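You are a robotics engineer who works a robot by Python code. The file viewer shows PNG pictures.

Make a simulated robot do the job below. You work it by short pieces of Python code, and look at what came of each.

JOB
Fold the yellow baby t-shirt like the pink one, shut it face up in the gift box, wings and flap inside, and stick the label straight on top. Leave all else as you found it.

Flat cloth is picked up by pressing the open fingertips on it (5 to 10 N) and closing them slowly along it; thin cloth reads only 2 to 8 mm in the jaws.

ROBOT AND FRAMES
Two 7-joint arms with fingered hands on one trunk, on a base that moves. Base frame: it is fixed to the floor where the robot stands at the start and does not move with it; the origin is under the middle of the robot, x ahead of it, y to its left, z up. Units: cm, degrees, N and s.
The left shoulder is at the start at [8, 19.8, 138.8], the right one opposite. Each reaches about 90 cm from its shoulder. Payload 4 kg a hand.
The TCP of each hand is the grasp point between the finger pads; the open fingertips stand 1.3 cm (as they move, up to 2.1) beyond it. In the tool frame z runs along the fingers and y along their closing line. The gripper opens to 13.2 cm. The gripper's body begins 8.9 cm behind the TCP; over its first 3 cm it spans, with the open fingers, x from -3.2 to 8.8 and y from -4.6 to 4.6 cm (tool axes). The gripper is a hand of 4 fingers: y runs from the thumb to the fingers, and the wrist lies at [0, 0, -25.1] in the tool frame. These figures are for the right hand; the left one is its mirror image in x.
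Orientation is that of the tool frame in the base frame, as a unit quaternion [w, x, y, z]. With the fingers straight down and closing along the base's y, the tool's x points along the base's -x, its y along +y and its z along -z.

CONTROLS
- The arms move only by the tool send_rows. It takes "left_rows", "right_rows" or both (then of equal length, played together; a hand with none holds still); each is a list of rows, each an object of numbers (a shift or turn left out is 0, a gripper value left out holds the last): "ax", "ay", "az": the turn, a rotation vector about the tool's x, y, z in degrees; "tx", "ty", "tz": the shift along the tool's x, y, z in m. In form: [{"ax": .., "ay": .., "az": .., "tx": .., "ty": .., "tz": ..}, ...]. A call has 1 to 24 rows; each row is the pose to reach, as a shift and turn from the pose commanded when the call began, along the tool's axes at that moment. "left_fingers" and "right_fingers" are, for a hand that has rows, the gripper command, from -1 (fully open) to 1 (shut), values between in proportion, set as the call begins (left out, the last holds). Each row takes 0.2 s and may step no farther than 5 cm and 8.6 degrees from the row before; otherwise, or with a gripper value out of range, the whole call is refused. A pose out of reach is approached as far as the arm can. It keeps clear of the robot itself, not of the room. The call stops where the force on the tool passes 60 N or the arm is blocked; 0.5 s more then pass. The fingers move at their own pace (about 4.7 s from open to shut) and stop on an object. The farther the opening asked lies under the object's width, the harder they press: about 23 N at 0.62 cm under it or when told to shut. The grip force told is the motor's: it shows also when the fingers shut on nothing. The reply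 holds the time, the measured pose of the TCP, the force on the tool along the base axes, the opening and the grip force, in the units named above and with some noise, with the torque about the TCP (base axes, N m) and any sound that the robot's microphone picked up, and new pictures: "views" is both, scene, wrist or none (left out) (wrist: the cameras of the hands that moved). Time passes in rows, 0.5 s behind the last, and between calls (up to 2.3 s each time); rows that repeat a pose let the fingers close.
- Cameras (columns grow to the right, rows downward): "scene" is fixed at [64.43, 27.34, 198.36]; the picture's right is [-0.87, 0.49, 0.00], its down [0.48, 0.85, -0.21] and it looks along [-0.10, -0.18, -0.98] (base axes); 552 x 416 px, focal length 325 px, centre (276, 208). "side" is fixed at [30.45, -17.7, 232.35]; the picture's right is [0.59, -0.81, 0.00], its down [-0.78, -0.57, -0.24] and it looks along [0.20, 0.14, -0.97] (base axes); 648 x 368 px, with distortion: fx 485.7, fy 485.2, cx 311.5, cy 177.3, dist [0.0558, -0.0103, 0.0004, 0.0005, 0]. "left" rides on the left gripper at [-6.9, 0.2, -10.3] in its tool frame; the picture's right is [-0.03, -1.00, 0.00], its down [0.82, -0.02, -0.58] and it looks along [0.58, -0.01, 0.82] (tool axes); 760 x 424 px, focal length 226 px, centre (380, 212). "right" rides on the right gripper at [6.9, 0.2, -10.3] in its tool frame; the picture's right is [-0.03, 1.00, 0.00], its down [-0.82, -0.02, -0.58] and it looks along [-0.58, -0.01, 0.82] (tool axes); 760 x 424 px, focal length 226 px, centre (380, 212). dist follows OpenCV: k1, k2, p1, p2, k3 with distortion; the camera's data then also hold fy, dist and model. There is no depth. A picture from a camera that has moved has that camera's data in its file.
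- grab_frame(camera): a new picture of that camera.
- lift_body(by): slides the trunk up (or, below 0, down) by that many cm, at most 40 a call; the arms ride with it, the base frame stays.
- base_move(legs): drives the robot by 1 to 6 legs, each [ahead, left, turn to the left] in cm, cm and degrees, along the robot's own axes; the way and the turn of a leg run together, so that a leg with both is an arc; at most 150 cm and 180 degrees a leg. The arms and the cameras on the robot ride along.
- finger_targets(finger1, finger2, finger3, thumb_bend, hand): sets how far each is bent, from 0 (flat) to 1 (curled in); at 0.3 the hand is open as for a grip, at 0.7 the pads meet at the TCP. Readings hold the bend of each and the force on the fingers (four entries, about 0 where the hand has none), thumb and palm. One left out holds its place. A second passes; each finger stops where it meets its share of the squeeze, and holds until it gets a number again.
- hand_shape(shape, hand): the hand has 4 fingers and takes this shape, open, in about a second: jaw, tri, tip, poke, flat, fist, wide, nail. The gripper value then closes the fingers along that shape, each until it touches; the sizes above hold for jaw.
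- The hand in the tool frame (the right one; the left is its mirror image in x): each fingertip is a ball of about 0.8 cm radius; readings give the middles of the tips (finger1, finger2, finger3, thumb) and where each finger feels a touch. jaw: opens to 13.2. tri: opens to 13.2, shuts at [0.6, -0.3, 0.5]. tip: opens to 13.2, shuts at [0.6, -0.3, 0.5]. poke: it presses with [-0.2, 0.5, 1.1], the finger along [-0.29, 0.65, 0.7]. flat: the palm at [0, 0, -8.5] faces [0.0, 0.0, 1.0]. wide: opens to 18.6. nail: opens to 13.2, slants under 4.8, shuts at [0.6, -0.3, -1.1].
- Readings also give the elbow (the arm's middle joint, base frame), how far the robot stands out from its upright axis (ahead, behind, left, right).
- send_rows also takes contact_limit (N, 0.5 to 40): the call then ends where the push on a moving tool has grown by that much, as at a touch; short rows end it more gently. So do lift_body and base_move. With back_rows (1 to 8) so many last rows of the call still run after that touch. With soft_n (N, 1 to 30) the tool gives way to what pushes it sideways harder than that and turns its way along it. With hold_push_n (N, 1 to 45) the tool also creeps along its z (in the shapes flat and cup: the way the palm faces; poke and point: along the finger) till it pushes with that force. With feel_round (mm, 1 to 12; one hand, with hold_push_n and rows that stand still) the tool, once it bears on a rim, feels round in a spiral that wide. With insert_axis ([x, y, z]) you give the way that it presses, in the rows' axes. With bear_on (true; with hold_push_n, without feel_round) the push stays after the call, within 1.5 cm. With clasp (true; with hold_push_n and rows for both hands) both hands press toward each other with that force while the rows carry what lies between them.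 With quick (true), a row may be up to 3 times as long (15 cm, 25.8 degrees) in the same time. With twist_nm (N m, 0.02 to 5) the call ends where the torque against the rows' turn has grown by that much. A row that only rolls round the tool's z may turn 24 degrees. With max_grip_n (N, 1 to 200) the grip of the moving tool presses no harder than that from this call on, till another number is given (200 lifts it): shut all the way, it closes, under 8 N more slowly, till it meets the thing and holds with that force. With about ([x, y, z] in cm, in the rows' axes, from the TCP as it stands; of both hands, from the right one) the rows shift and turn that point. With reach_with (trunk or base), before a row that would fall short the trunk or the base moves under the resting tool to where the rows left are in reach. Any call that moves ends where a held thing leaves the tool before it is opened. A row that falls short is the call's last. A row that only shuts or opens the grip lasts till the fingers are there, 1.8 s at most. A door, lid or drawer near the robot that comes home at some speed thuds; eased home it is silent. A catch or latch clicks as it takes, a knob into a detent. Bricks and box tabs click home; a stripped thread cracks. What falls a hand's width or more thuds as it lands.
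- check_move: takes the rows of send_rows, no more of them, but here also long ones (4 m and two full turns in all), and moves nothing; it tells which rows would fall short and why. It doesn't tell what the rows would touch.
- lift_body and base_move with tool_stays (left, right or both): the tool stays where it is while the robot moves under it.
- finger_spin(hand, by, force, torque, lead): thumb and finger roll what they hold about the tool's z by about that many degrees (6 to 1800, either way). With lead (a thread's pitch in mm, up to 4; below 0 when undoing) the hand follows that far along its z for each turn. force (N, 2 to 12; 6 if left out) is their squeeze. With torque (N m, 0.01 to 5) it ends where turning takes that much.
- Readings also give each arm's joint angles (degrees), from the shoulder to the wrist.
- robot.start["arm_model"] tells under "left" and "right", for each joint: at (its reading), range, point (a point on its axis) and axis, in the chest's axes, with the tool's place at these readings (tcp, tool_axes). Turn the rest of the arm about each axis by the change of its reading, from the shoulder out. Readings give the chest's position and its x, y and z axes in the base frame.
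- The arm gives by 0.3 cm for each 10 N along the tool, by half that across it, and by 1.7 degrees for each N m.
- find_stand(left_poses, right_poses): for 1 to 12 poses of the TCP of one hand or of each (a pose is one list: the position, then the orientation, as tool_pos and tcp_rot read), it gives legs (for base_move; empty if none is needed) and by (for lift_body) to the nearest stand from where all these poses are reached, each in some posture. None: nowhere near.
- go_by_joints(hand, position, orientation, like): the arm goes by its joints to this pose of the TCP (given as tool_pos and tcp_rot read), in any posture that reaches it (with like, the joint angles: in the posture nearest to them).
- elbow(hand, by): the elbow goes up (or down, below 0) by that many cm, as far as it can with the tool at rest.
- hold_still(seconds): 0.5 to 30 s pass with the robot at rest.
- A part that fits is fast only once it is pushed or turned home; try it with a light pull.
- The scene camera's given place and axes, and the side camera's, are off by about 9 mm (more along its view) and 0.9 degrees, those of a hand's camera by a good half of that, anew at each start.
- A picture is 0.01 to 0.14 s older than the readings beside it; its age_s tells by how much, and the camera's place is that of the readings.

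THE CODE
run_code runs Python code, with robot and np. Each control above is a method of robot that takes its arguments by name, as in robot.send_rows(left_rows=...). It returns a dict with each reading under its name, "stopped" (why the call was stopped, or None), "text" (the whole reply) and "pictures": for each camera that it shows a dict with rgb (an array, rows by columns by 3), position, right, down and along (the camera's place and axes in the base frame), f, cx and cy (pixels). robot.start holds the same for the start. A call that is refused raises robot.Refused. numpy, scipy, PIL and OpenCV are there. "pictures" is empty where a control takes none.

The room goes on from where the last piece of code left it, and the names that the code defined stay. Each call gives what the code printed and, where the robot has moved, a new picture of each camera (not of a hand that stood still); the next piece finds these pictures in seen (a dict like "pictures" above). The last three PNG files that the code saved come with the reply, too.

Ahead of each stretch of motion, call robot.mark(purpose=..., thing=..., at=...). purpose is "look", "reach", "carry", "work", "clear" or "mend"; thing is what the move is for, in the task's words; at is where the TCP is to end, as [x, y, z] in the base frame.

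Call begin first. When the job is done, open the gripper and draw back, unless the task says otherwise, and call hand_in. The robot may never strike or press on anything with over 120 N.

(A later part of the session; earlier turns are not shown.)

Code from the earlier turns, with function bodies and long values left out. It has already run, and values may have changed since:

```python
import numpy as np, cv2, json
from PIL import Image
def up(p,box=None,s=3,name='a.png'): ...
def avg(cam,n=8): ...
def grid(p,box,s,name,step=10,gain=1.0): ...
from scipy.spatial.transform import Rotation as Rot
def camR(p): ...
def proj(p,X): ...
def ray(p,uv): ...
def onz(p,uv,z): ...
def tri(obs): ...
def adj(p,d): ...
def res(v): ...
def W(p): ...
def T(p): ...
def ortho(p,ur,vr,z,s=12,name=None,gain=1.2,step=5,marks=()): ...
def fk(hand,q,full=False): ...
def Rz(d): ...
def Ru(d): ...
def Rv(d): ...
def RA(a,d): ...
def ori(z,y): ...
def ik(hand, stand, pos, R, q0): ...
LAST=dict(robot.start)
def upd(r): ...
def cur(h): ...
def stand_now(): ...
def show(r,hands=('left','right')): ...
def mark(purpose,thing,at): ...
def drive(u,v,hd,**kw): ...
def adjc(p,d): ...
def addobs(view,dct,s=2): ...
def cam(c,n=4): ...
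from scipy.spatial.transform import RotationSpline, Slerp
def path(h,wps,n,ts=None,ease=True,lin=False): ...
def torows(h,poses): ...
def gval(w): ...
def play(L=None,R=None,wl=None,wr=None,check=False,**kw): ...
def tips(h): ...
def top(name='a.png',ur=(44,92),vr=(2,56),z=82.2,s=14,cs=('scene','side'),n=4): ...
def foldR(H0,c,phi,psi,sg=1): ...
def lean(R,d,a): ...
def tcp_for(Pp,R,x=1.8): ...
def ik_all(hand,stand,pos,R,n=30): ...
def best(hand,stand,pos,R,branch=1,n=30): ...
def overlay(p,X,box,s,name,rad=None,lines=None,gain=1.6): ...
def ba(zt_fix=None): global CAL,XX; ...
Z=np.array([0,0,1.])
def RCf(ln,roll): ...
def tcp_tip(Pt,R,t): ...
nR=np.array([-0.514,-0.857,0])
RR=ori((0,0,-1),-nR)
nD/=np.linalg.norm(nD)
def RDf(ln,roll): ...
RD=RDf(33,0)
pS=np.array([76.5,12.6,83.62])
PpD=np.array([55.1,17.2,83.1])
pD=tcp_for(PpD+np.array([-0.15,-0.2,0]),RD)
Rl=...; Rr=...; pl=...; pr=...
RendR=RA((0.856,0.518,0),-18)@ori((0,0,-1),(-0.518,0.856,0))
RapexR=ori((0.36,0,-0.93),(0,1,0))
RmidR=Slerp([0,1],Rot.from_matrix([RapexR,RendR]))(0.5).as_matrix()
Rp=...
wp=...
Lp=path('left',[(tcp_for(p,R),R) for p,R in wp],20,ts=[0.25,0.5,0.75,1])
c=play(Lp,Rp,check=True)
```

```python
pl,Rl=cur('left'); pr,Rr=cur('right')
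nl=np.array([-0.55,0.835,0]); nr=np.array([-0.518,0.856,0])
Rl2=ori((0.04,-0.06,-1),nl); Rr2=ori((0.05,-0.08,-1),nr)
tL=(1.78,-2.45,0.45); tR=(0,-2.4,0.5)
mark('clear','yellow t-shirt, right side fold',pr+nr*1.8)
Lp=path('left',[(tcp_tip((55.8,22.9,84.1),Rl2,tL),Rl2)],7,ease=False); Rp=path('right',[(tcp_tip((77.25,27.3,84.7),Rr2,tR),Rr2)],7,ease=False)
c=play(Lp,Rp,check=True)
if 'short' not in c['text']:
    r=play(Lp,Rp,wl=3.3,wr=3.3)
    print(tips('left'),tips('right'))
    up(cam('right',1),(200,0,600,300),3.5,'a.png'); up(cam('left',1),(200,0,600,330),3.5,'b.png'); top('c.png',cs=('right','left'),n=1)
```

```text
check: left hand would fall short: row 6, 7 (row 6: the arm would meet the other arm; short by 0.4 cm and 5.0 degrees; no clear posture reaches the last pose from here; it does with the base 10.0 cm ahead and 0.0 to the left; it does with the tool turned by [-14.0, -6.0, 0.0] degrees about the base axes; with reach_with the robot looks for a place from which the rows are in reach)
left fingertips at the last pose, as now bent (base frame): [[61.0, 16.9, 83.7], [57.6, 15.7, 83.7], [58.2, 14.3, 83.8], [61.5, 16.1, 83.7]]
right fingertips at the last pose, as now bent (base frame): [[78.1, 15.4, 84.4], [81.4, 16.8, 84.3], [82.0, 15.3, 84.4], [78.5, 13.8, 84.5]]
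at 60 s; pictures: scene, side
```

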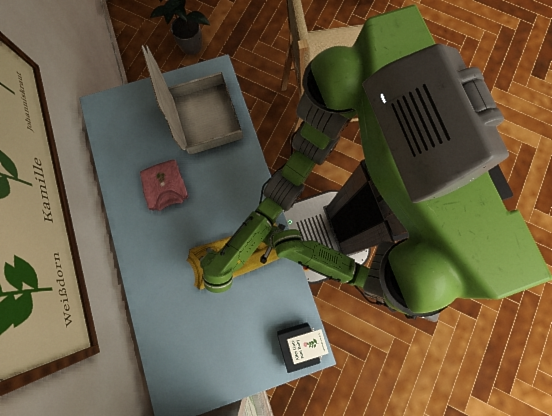

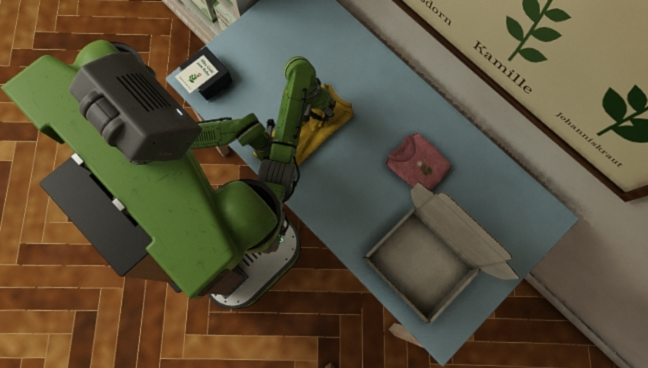

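```python
Rr3=ori((-0.03,0.05,-1),nr); a=np.array([77.25,27.3,0])
mark('work','yellow t-shirt, smooth the right sleeve',tcp_tip(a+nr*6.5+84.5*Z,Rr3,tR))
Rp=path('right',[(tcp_tip(a+84.65*Z,Rr2,tR),Rr2)],6,ease=False)
p1=tcp_tip(a+84.65*Z,Rr2,tR)
sl=Slerp([0,1],Rot.from_matrix([Rr2,Rr3]))
for i in range(1,11):
    f=i/10; R_=sl(min(1,f*2.5)).as_matrix(); Rp.append((tcp_tip(a+nr*6.8*f+(84.65-0.2*min(1,2*f))*Z,R_,tR),R_))
c=play(None,Rp,check=True)
if 'short' not in c['text']:
    r=play(None,Rp,wr=3.3)
    print(tips('right'))
    up(cam('right',1),None,2,'a.png'); up(cam('left',1),None,2,'b.png'); top('c.png',cs=('right','side'),n=1)
```

```text
check: every row is in reach
right fingertips at the last pose, as now bent (base frame): [[75.7, 21.7, 84.6], [79.0, 23.2, 84.5], [79.5, 21.7, 84.4], [76.1, 20.1, 84.5]]
t 64.1 stopped None
right pos [72.57 35.16 85.  ] z [-0.02  0.05 -1.  ] y [-0.52  0.85  0.05] F [1.89 0.24 0.  ] w 2.7 gf 0.1 ff [0.0, 0.0, 0.0, 0.1, 0.0, 0.0] q [-34   4  40  60 136 130  47]
[[69.91 36.1  84.54]
 [72.98 37.92 84.68]
 [75.25 34.28 84.29]
 [72.08 32.33 84.36]]
at 64 s; pictures: scene, right, side, a.png, b.png, c.png
```

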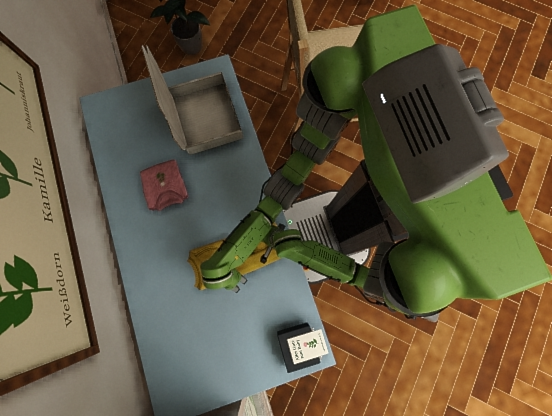

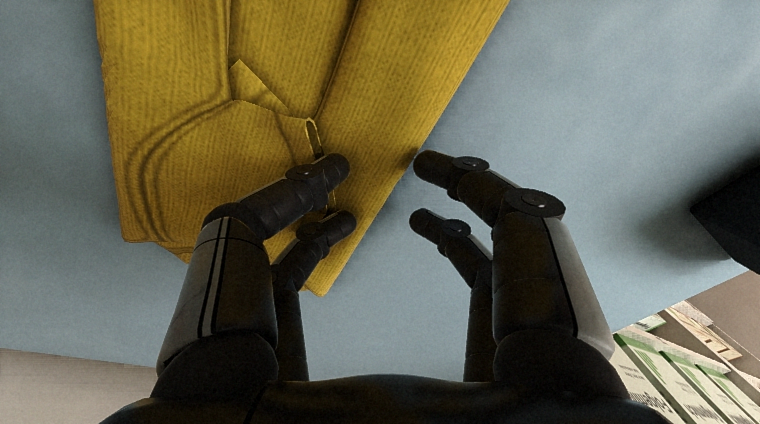

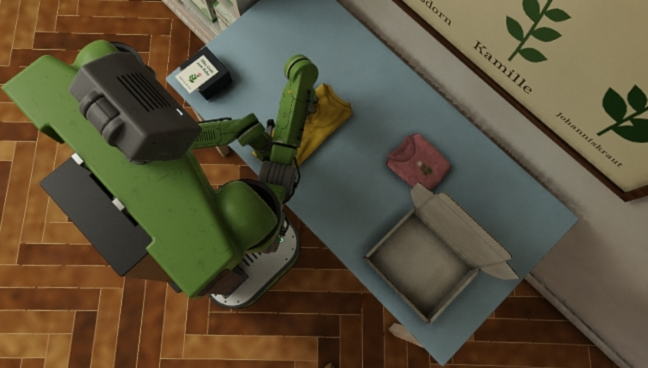

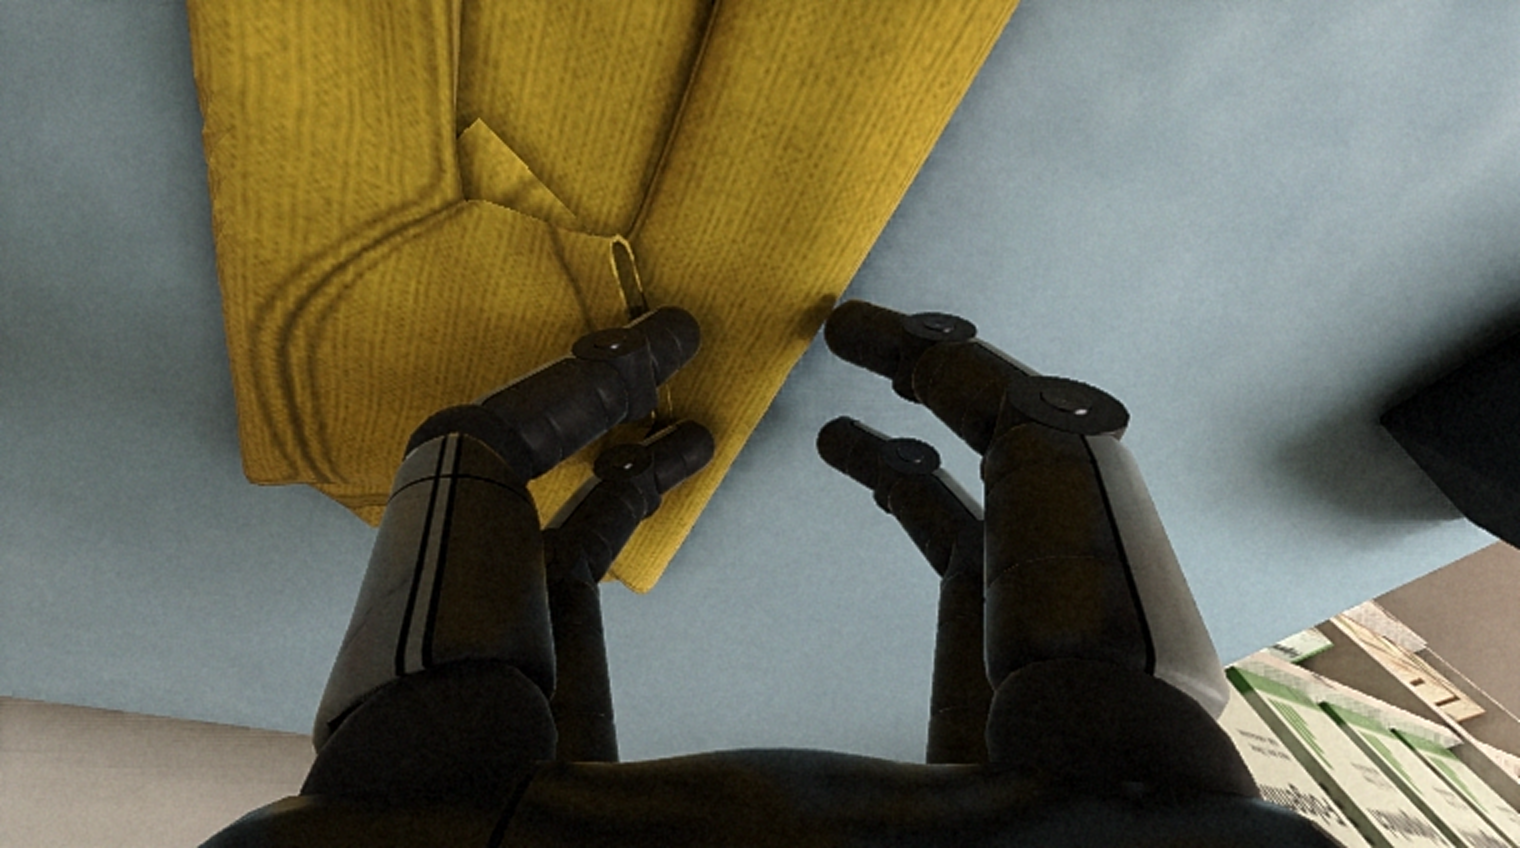

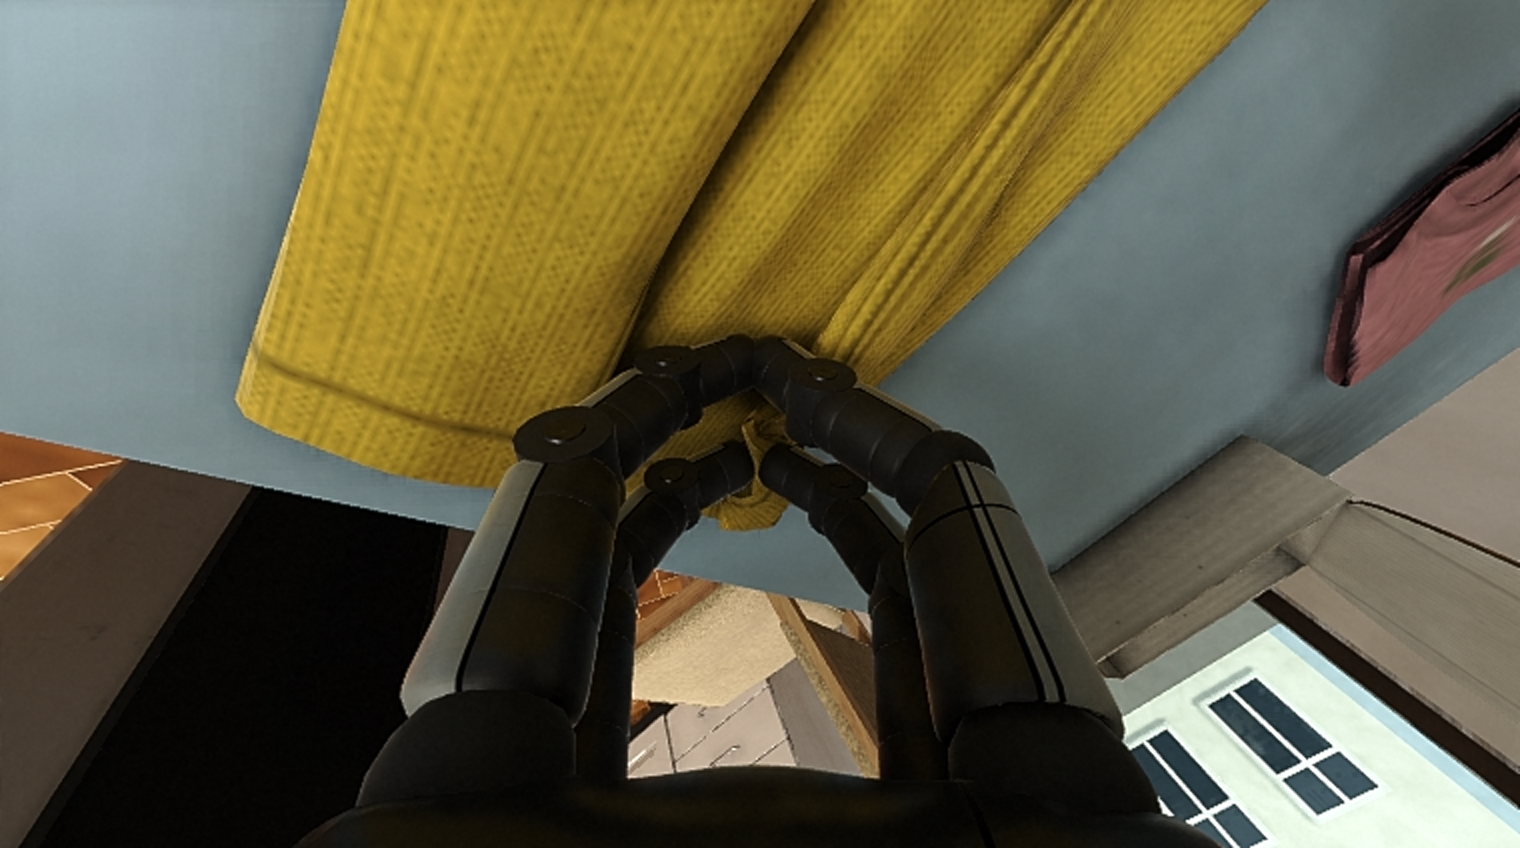

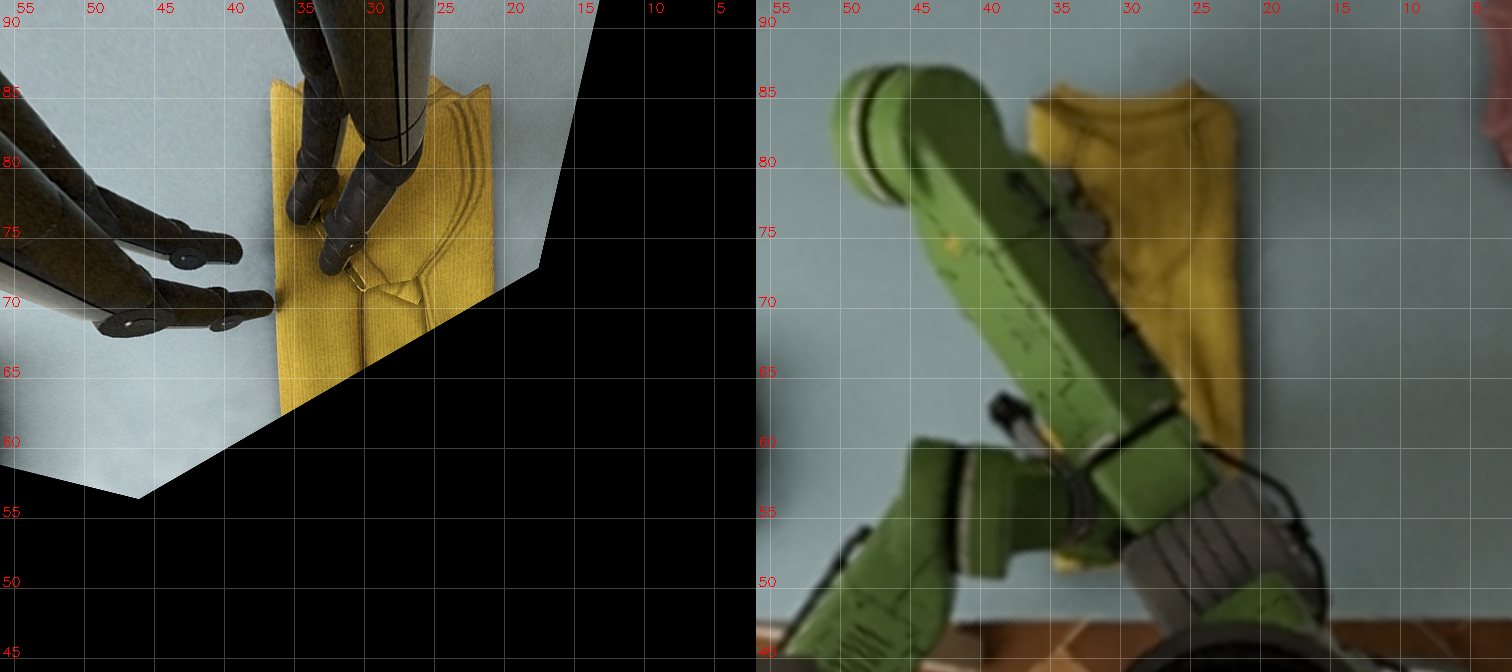

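```python
pr,Rr=cur('right'); Rpark=ori((0,0,-1),(-0.8,0.6,0))
mark('clear','yellow t-shirt, right side fold',(64,0,96))
Rp=path('right',[(pr+np.array([0.3,-0.8,4]),Rr),((70,18,94),None),((64,0,96),Rpark)],14,ts=[0.2,0.6,1])
c=play(None,Rp,check=True)
if 'short' not in c['text']:
    r=play(None,Rp)
    Lp=path('left',[(tcp_tip((55.8,22.9,84.1),Rl2,tL),Rl2)],7,ease=False)
    c=play(Lp,check=True)
    up(cam('right',1),None,2,'a.png'); top('c.png',cs=('side','scene'),n=2)
```

```text
check: right hand would fall short: row 12, 13, 14 (row 12: the arm would meet the robot's body; short by 1.0 cm and 1.0 degrees; the last pose is in reach with the trunk moved by 5.0 cm; with reach_with the robot looks for a place from which the rows are in reach)
right fingertips at the last pose, as now bent (base frame): [[60.1, -11.0, 95.4], [62.8, -8.5, 95.4], [66.0, -12.0, 95.4], [63.3, -14.5, 95.5]]
at 64 s; pictures: scene, side
```

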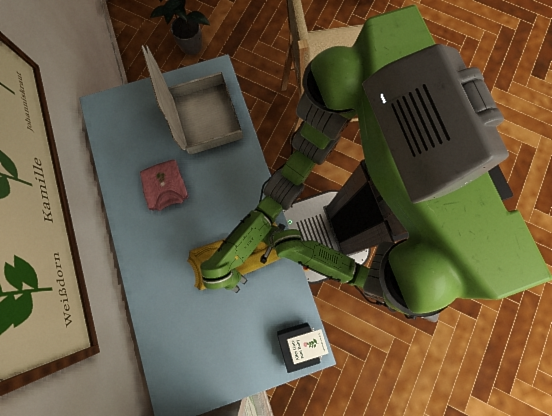

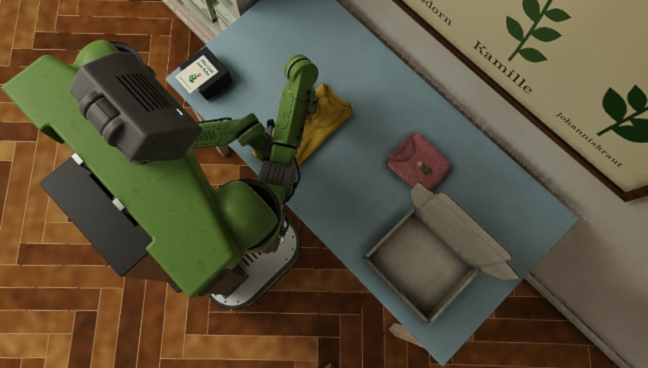

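```python
mark('clear','yellow t-shirt, right side fold',(67,4,93))
Rp=path('right',[(pr+np.array([0.3,-0.8,3.5]),Rr),((70.5,19,92),None),((67,4,93),Rpark)],13,ts=[0.2,0.6,1])
c=play(None,Rp,check=True)
if 'short' not in c['text']:
    r=play(None,Rp)
    Lp=path('left',[(tcp_tip((55.8,22.9,84.1),Rl2,tL),Rl2)],7,ease=False)
    c=play(Lp,check=True)
    up(cam('right',1),None,2,'a.png'); top('c.png',cs=('side','scene'),n=2)
```

```text
check: every row is in reach
right fingertips at the last pose, as now bent (base frame): [[63.8, -7.5, 92.4], [66.4, -5.1, 92.4], [69.7, -8.6, 92.4], [67.0, -11.1, 92.5]]
t 67.9 stopped None
right pos [67.07  3.87 93.01] z [-0.    0.01 -1.  ] y [-0.8  0.6  0. ] F [0.81 0.55 0.6 ] w 3.17 gf 0.0 ff [0.0, 0.0, 0.0, 0.0, 0.0, 0.0] q [  8 -39  80  73 118 151 -34]
check: every row is in reach
left fingertips at the last pose, as now bent (base frame): [[61.1, 17.0, 83.7], [57.7, 15.8, 83.7], [58.3, 14.4, 83.8], [61.6, 16.2, 83.8]]
at 68 s; pictures: scene, right, side, a.png, c.png
```

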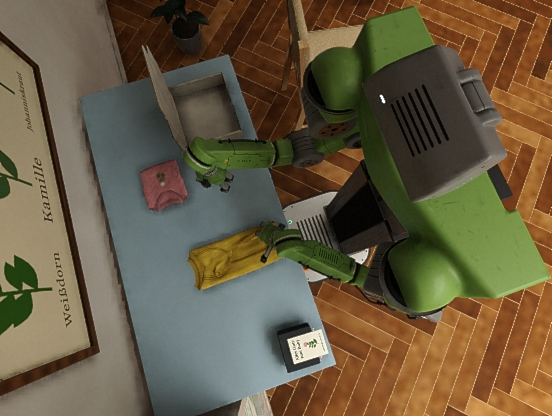

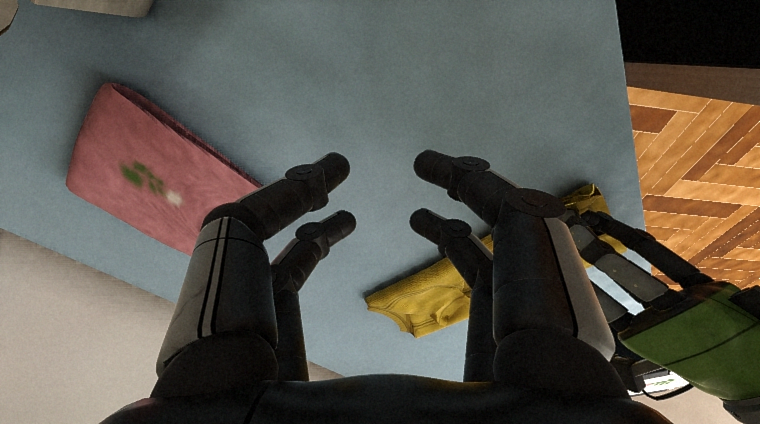

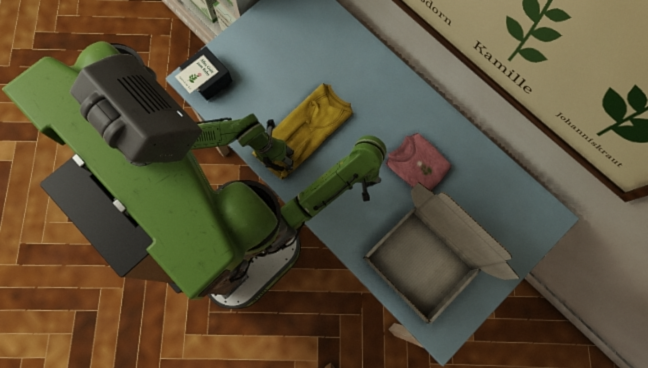

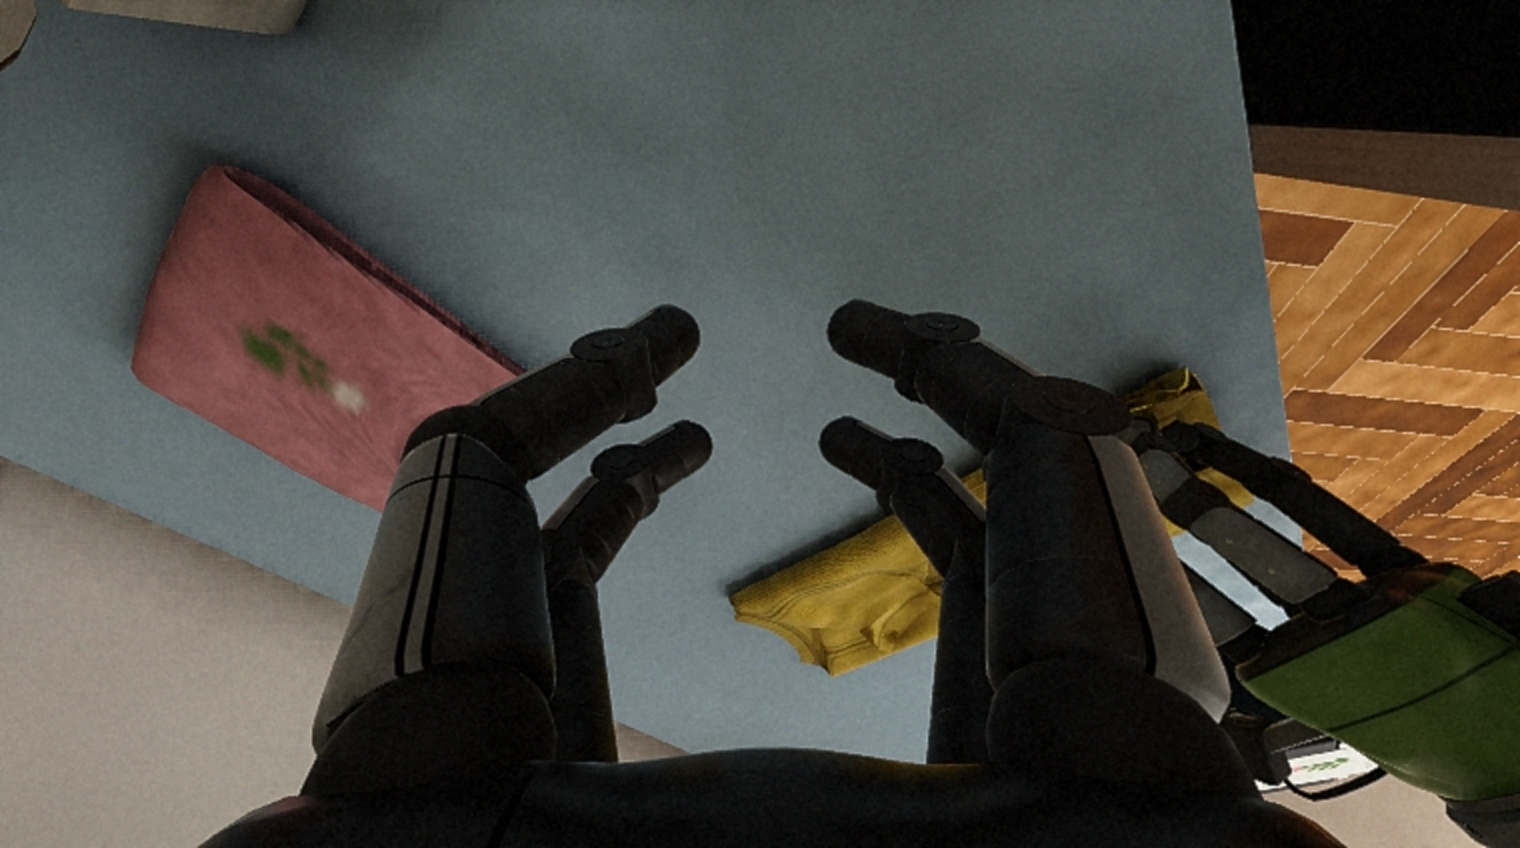

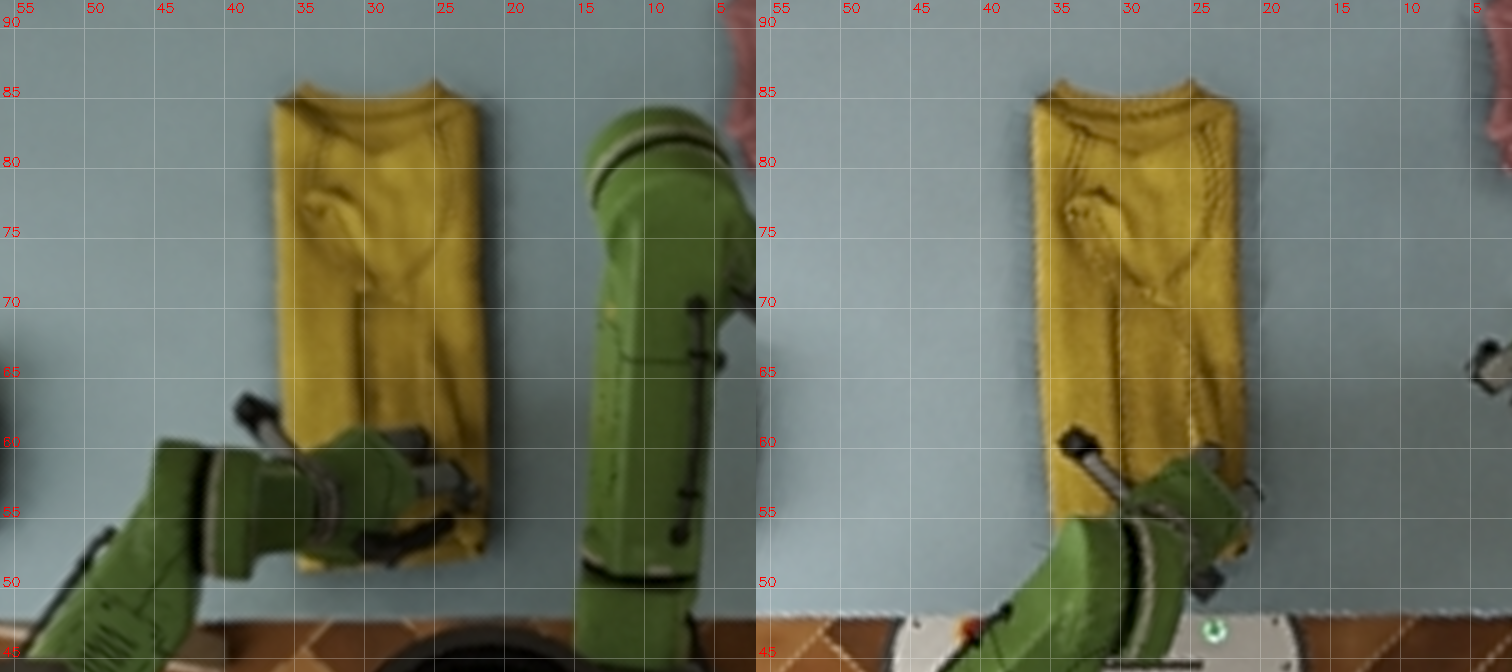

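```python
mark('clear','yellow t-shirt, right hem corner',Lp[-1][0])
r=play(Lp,wl=3.3)
print(tips('left'))
up(cam('left',1),(180,0,620,350),3.3,'b.png'); up(cam('right',2),(530,150,680,280),8,'a.png'); top('c.png',cs=('side','scene'),n=2,ur=(44,72),vr=(12,42),s=24)
```

```text
t 70.6 stopped None
left pos [56.02 25.98 84.32] z [ 0.04 -0.06 -1.  ] y [-0.55  0.83 -0.08] F [-0.05 -0.31  2.1 ] w 3.4 gf 0.0 ff [0.1, 0.0, 0.0, 0.0, 0.0, 0.0] q [-45 -38  55  89 135 128 -57]
[[56.16 29.12 83.63]
 [53.17 26.99 83.66]
 [55.92 22.9  84.05]
 [58.96 24.92 84.05]]
at 71 s; pictures: scene, left, side, b.png, a.png, c.png
```

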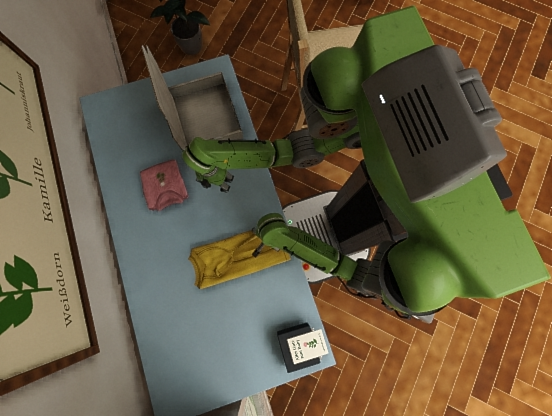

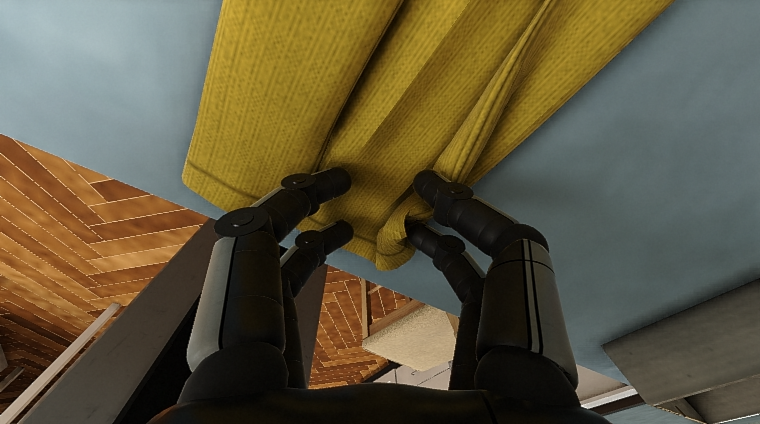

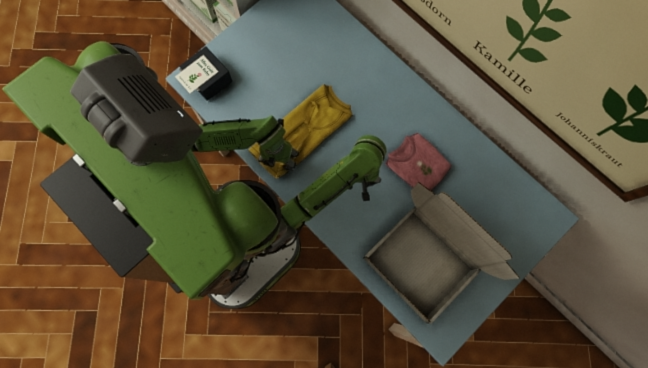

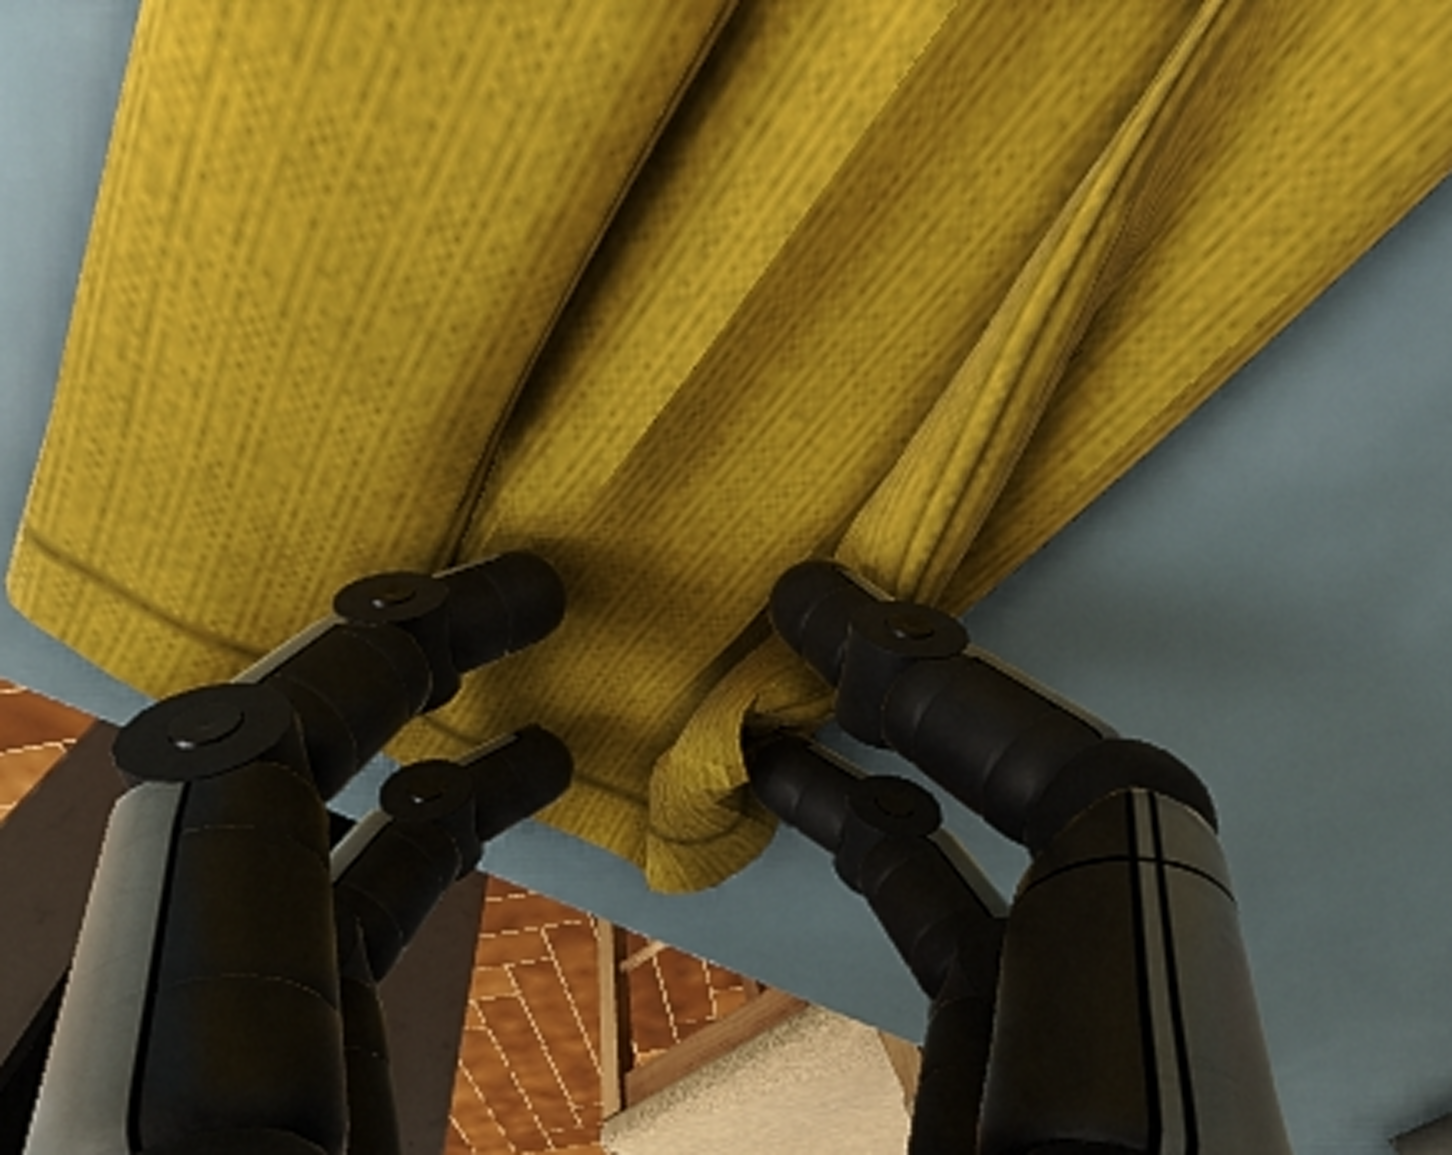

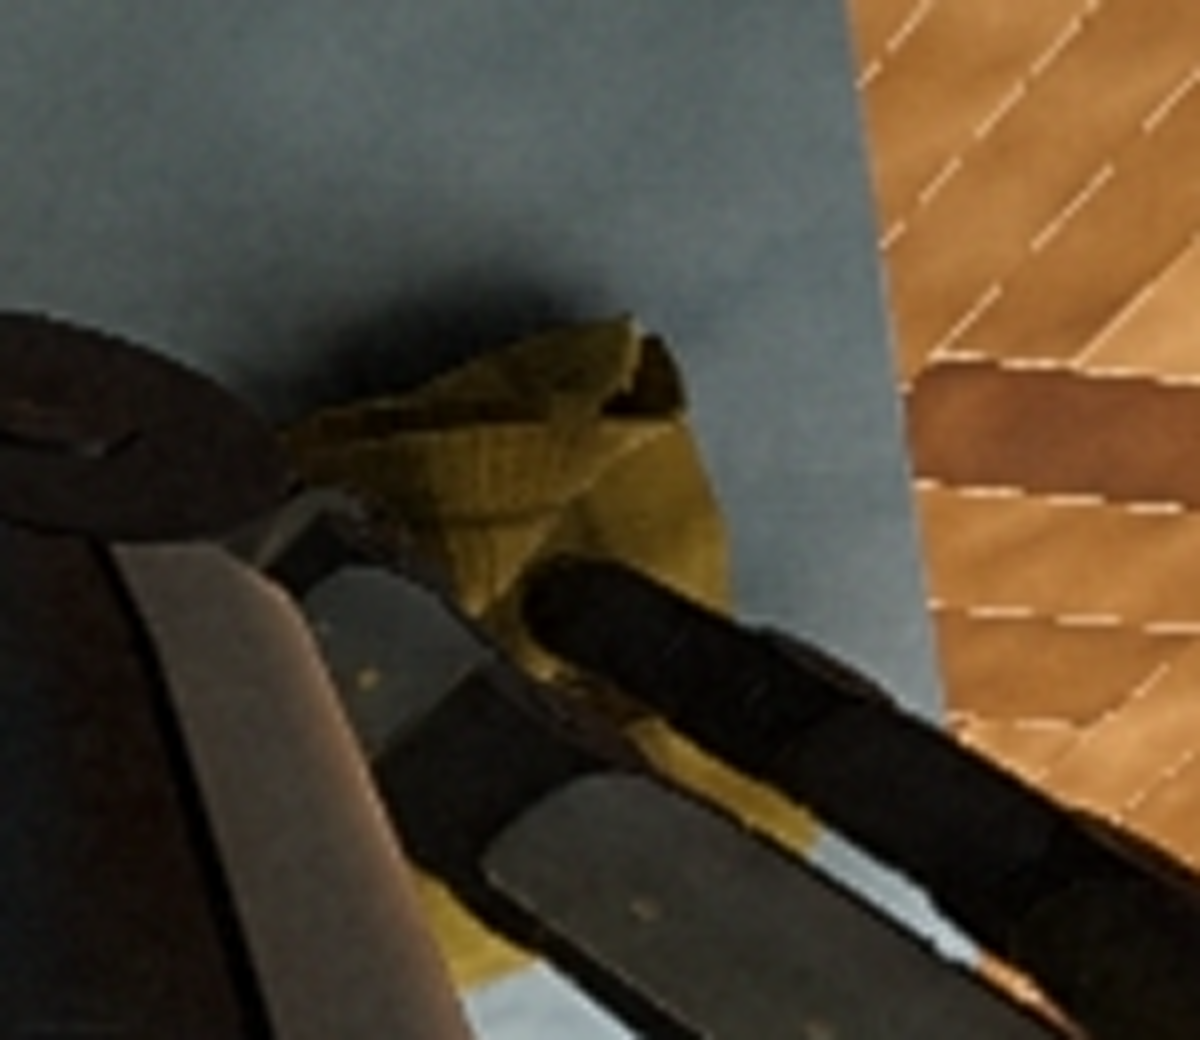

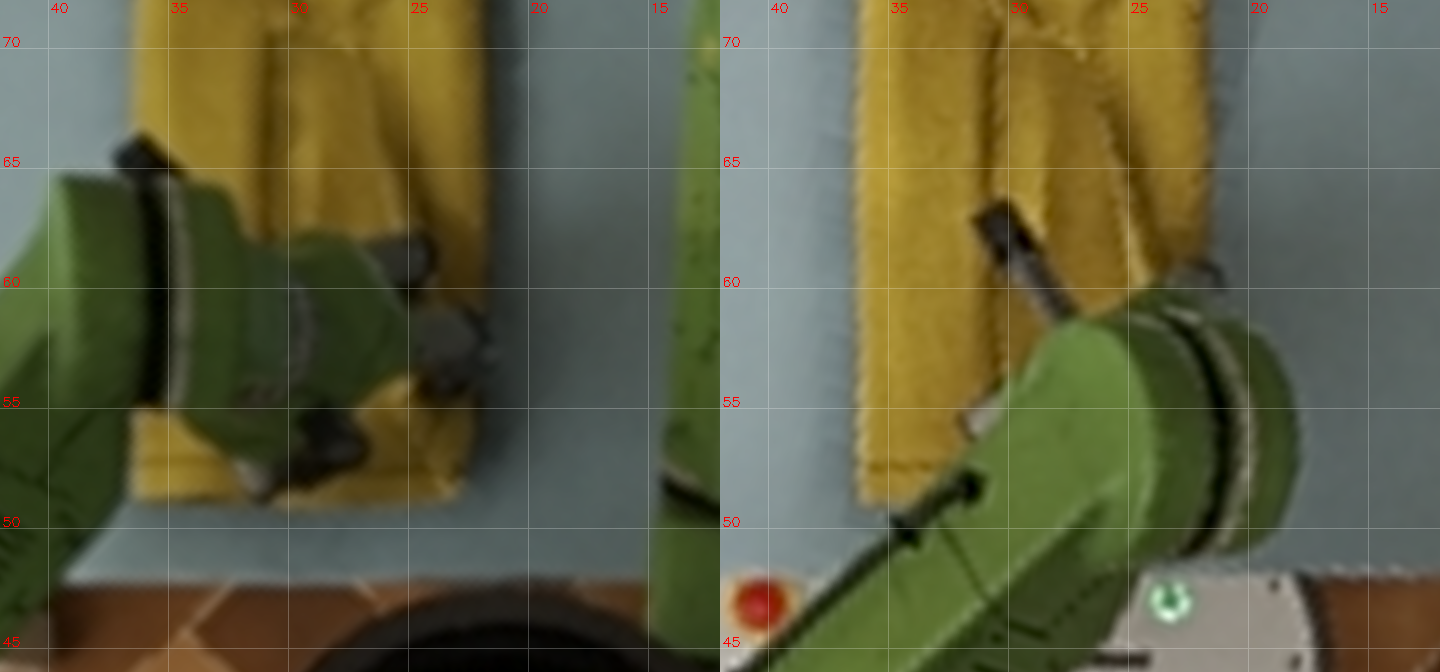

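```python
Rl3=ori((-0.09,0.14,-1),nl)
mark('work','yellow t-shirt, smooth the right hem corner',tcp_tip((53.0,26.6,84.0),Rl3,tL))
Lp=path('left',[(tcp_tip((55.2,23.7,84.15),Rl3,tL),Rl3),(tcp_tip((53.0,26.6,84.0),Rl3,tL),Rl3)],10,ts=[0.35,1],lin=True)
c=play(Lp,check=True)
if 'short' not in c['text']:
    r=play(Lp)
    print(tips('left'))
    up(cam('left',1),(180,0,620,350),3.3,'b.png'); up(cam('right',2),(530,150,680,280),8,'a.png'); top('c.png',cs=('side','scene'),n=2,ur=(44,72),vr=(12,42),s=24)
```

```text
check: every row is in reach
left fingertips at the last pose, as now bent (base frame): [[58.2, 22.7, 84.8], [54.9, 21.3, 84.8], [56.9, 16.8, 84.0], [60.3, 18.2, 84.0]]
t 73.2 stopped None
left pos [53.21 29.61 84.9 ] z [-0.09  0.13 -0.99] y [-0.54  0.83  0.16] F [ 0.24 -0.77  1.1 ] w 3.4 gf 0.0 ff [0.0, 0.0, 0.1, 0.0, 0.0, 0.0] q [-46 -42  68  77 119 146 -70]
[[53.32 32.82 84.82]
 [50.32 30.71 84.84]
 [53.   26.64 84.05]
 [56.06 28.64 84.04]]
at 74 s; pictures: scene, left, side, b.png, a.png, c.png
```

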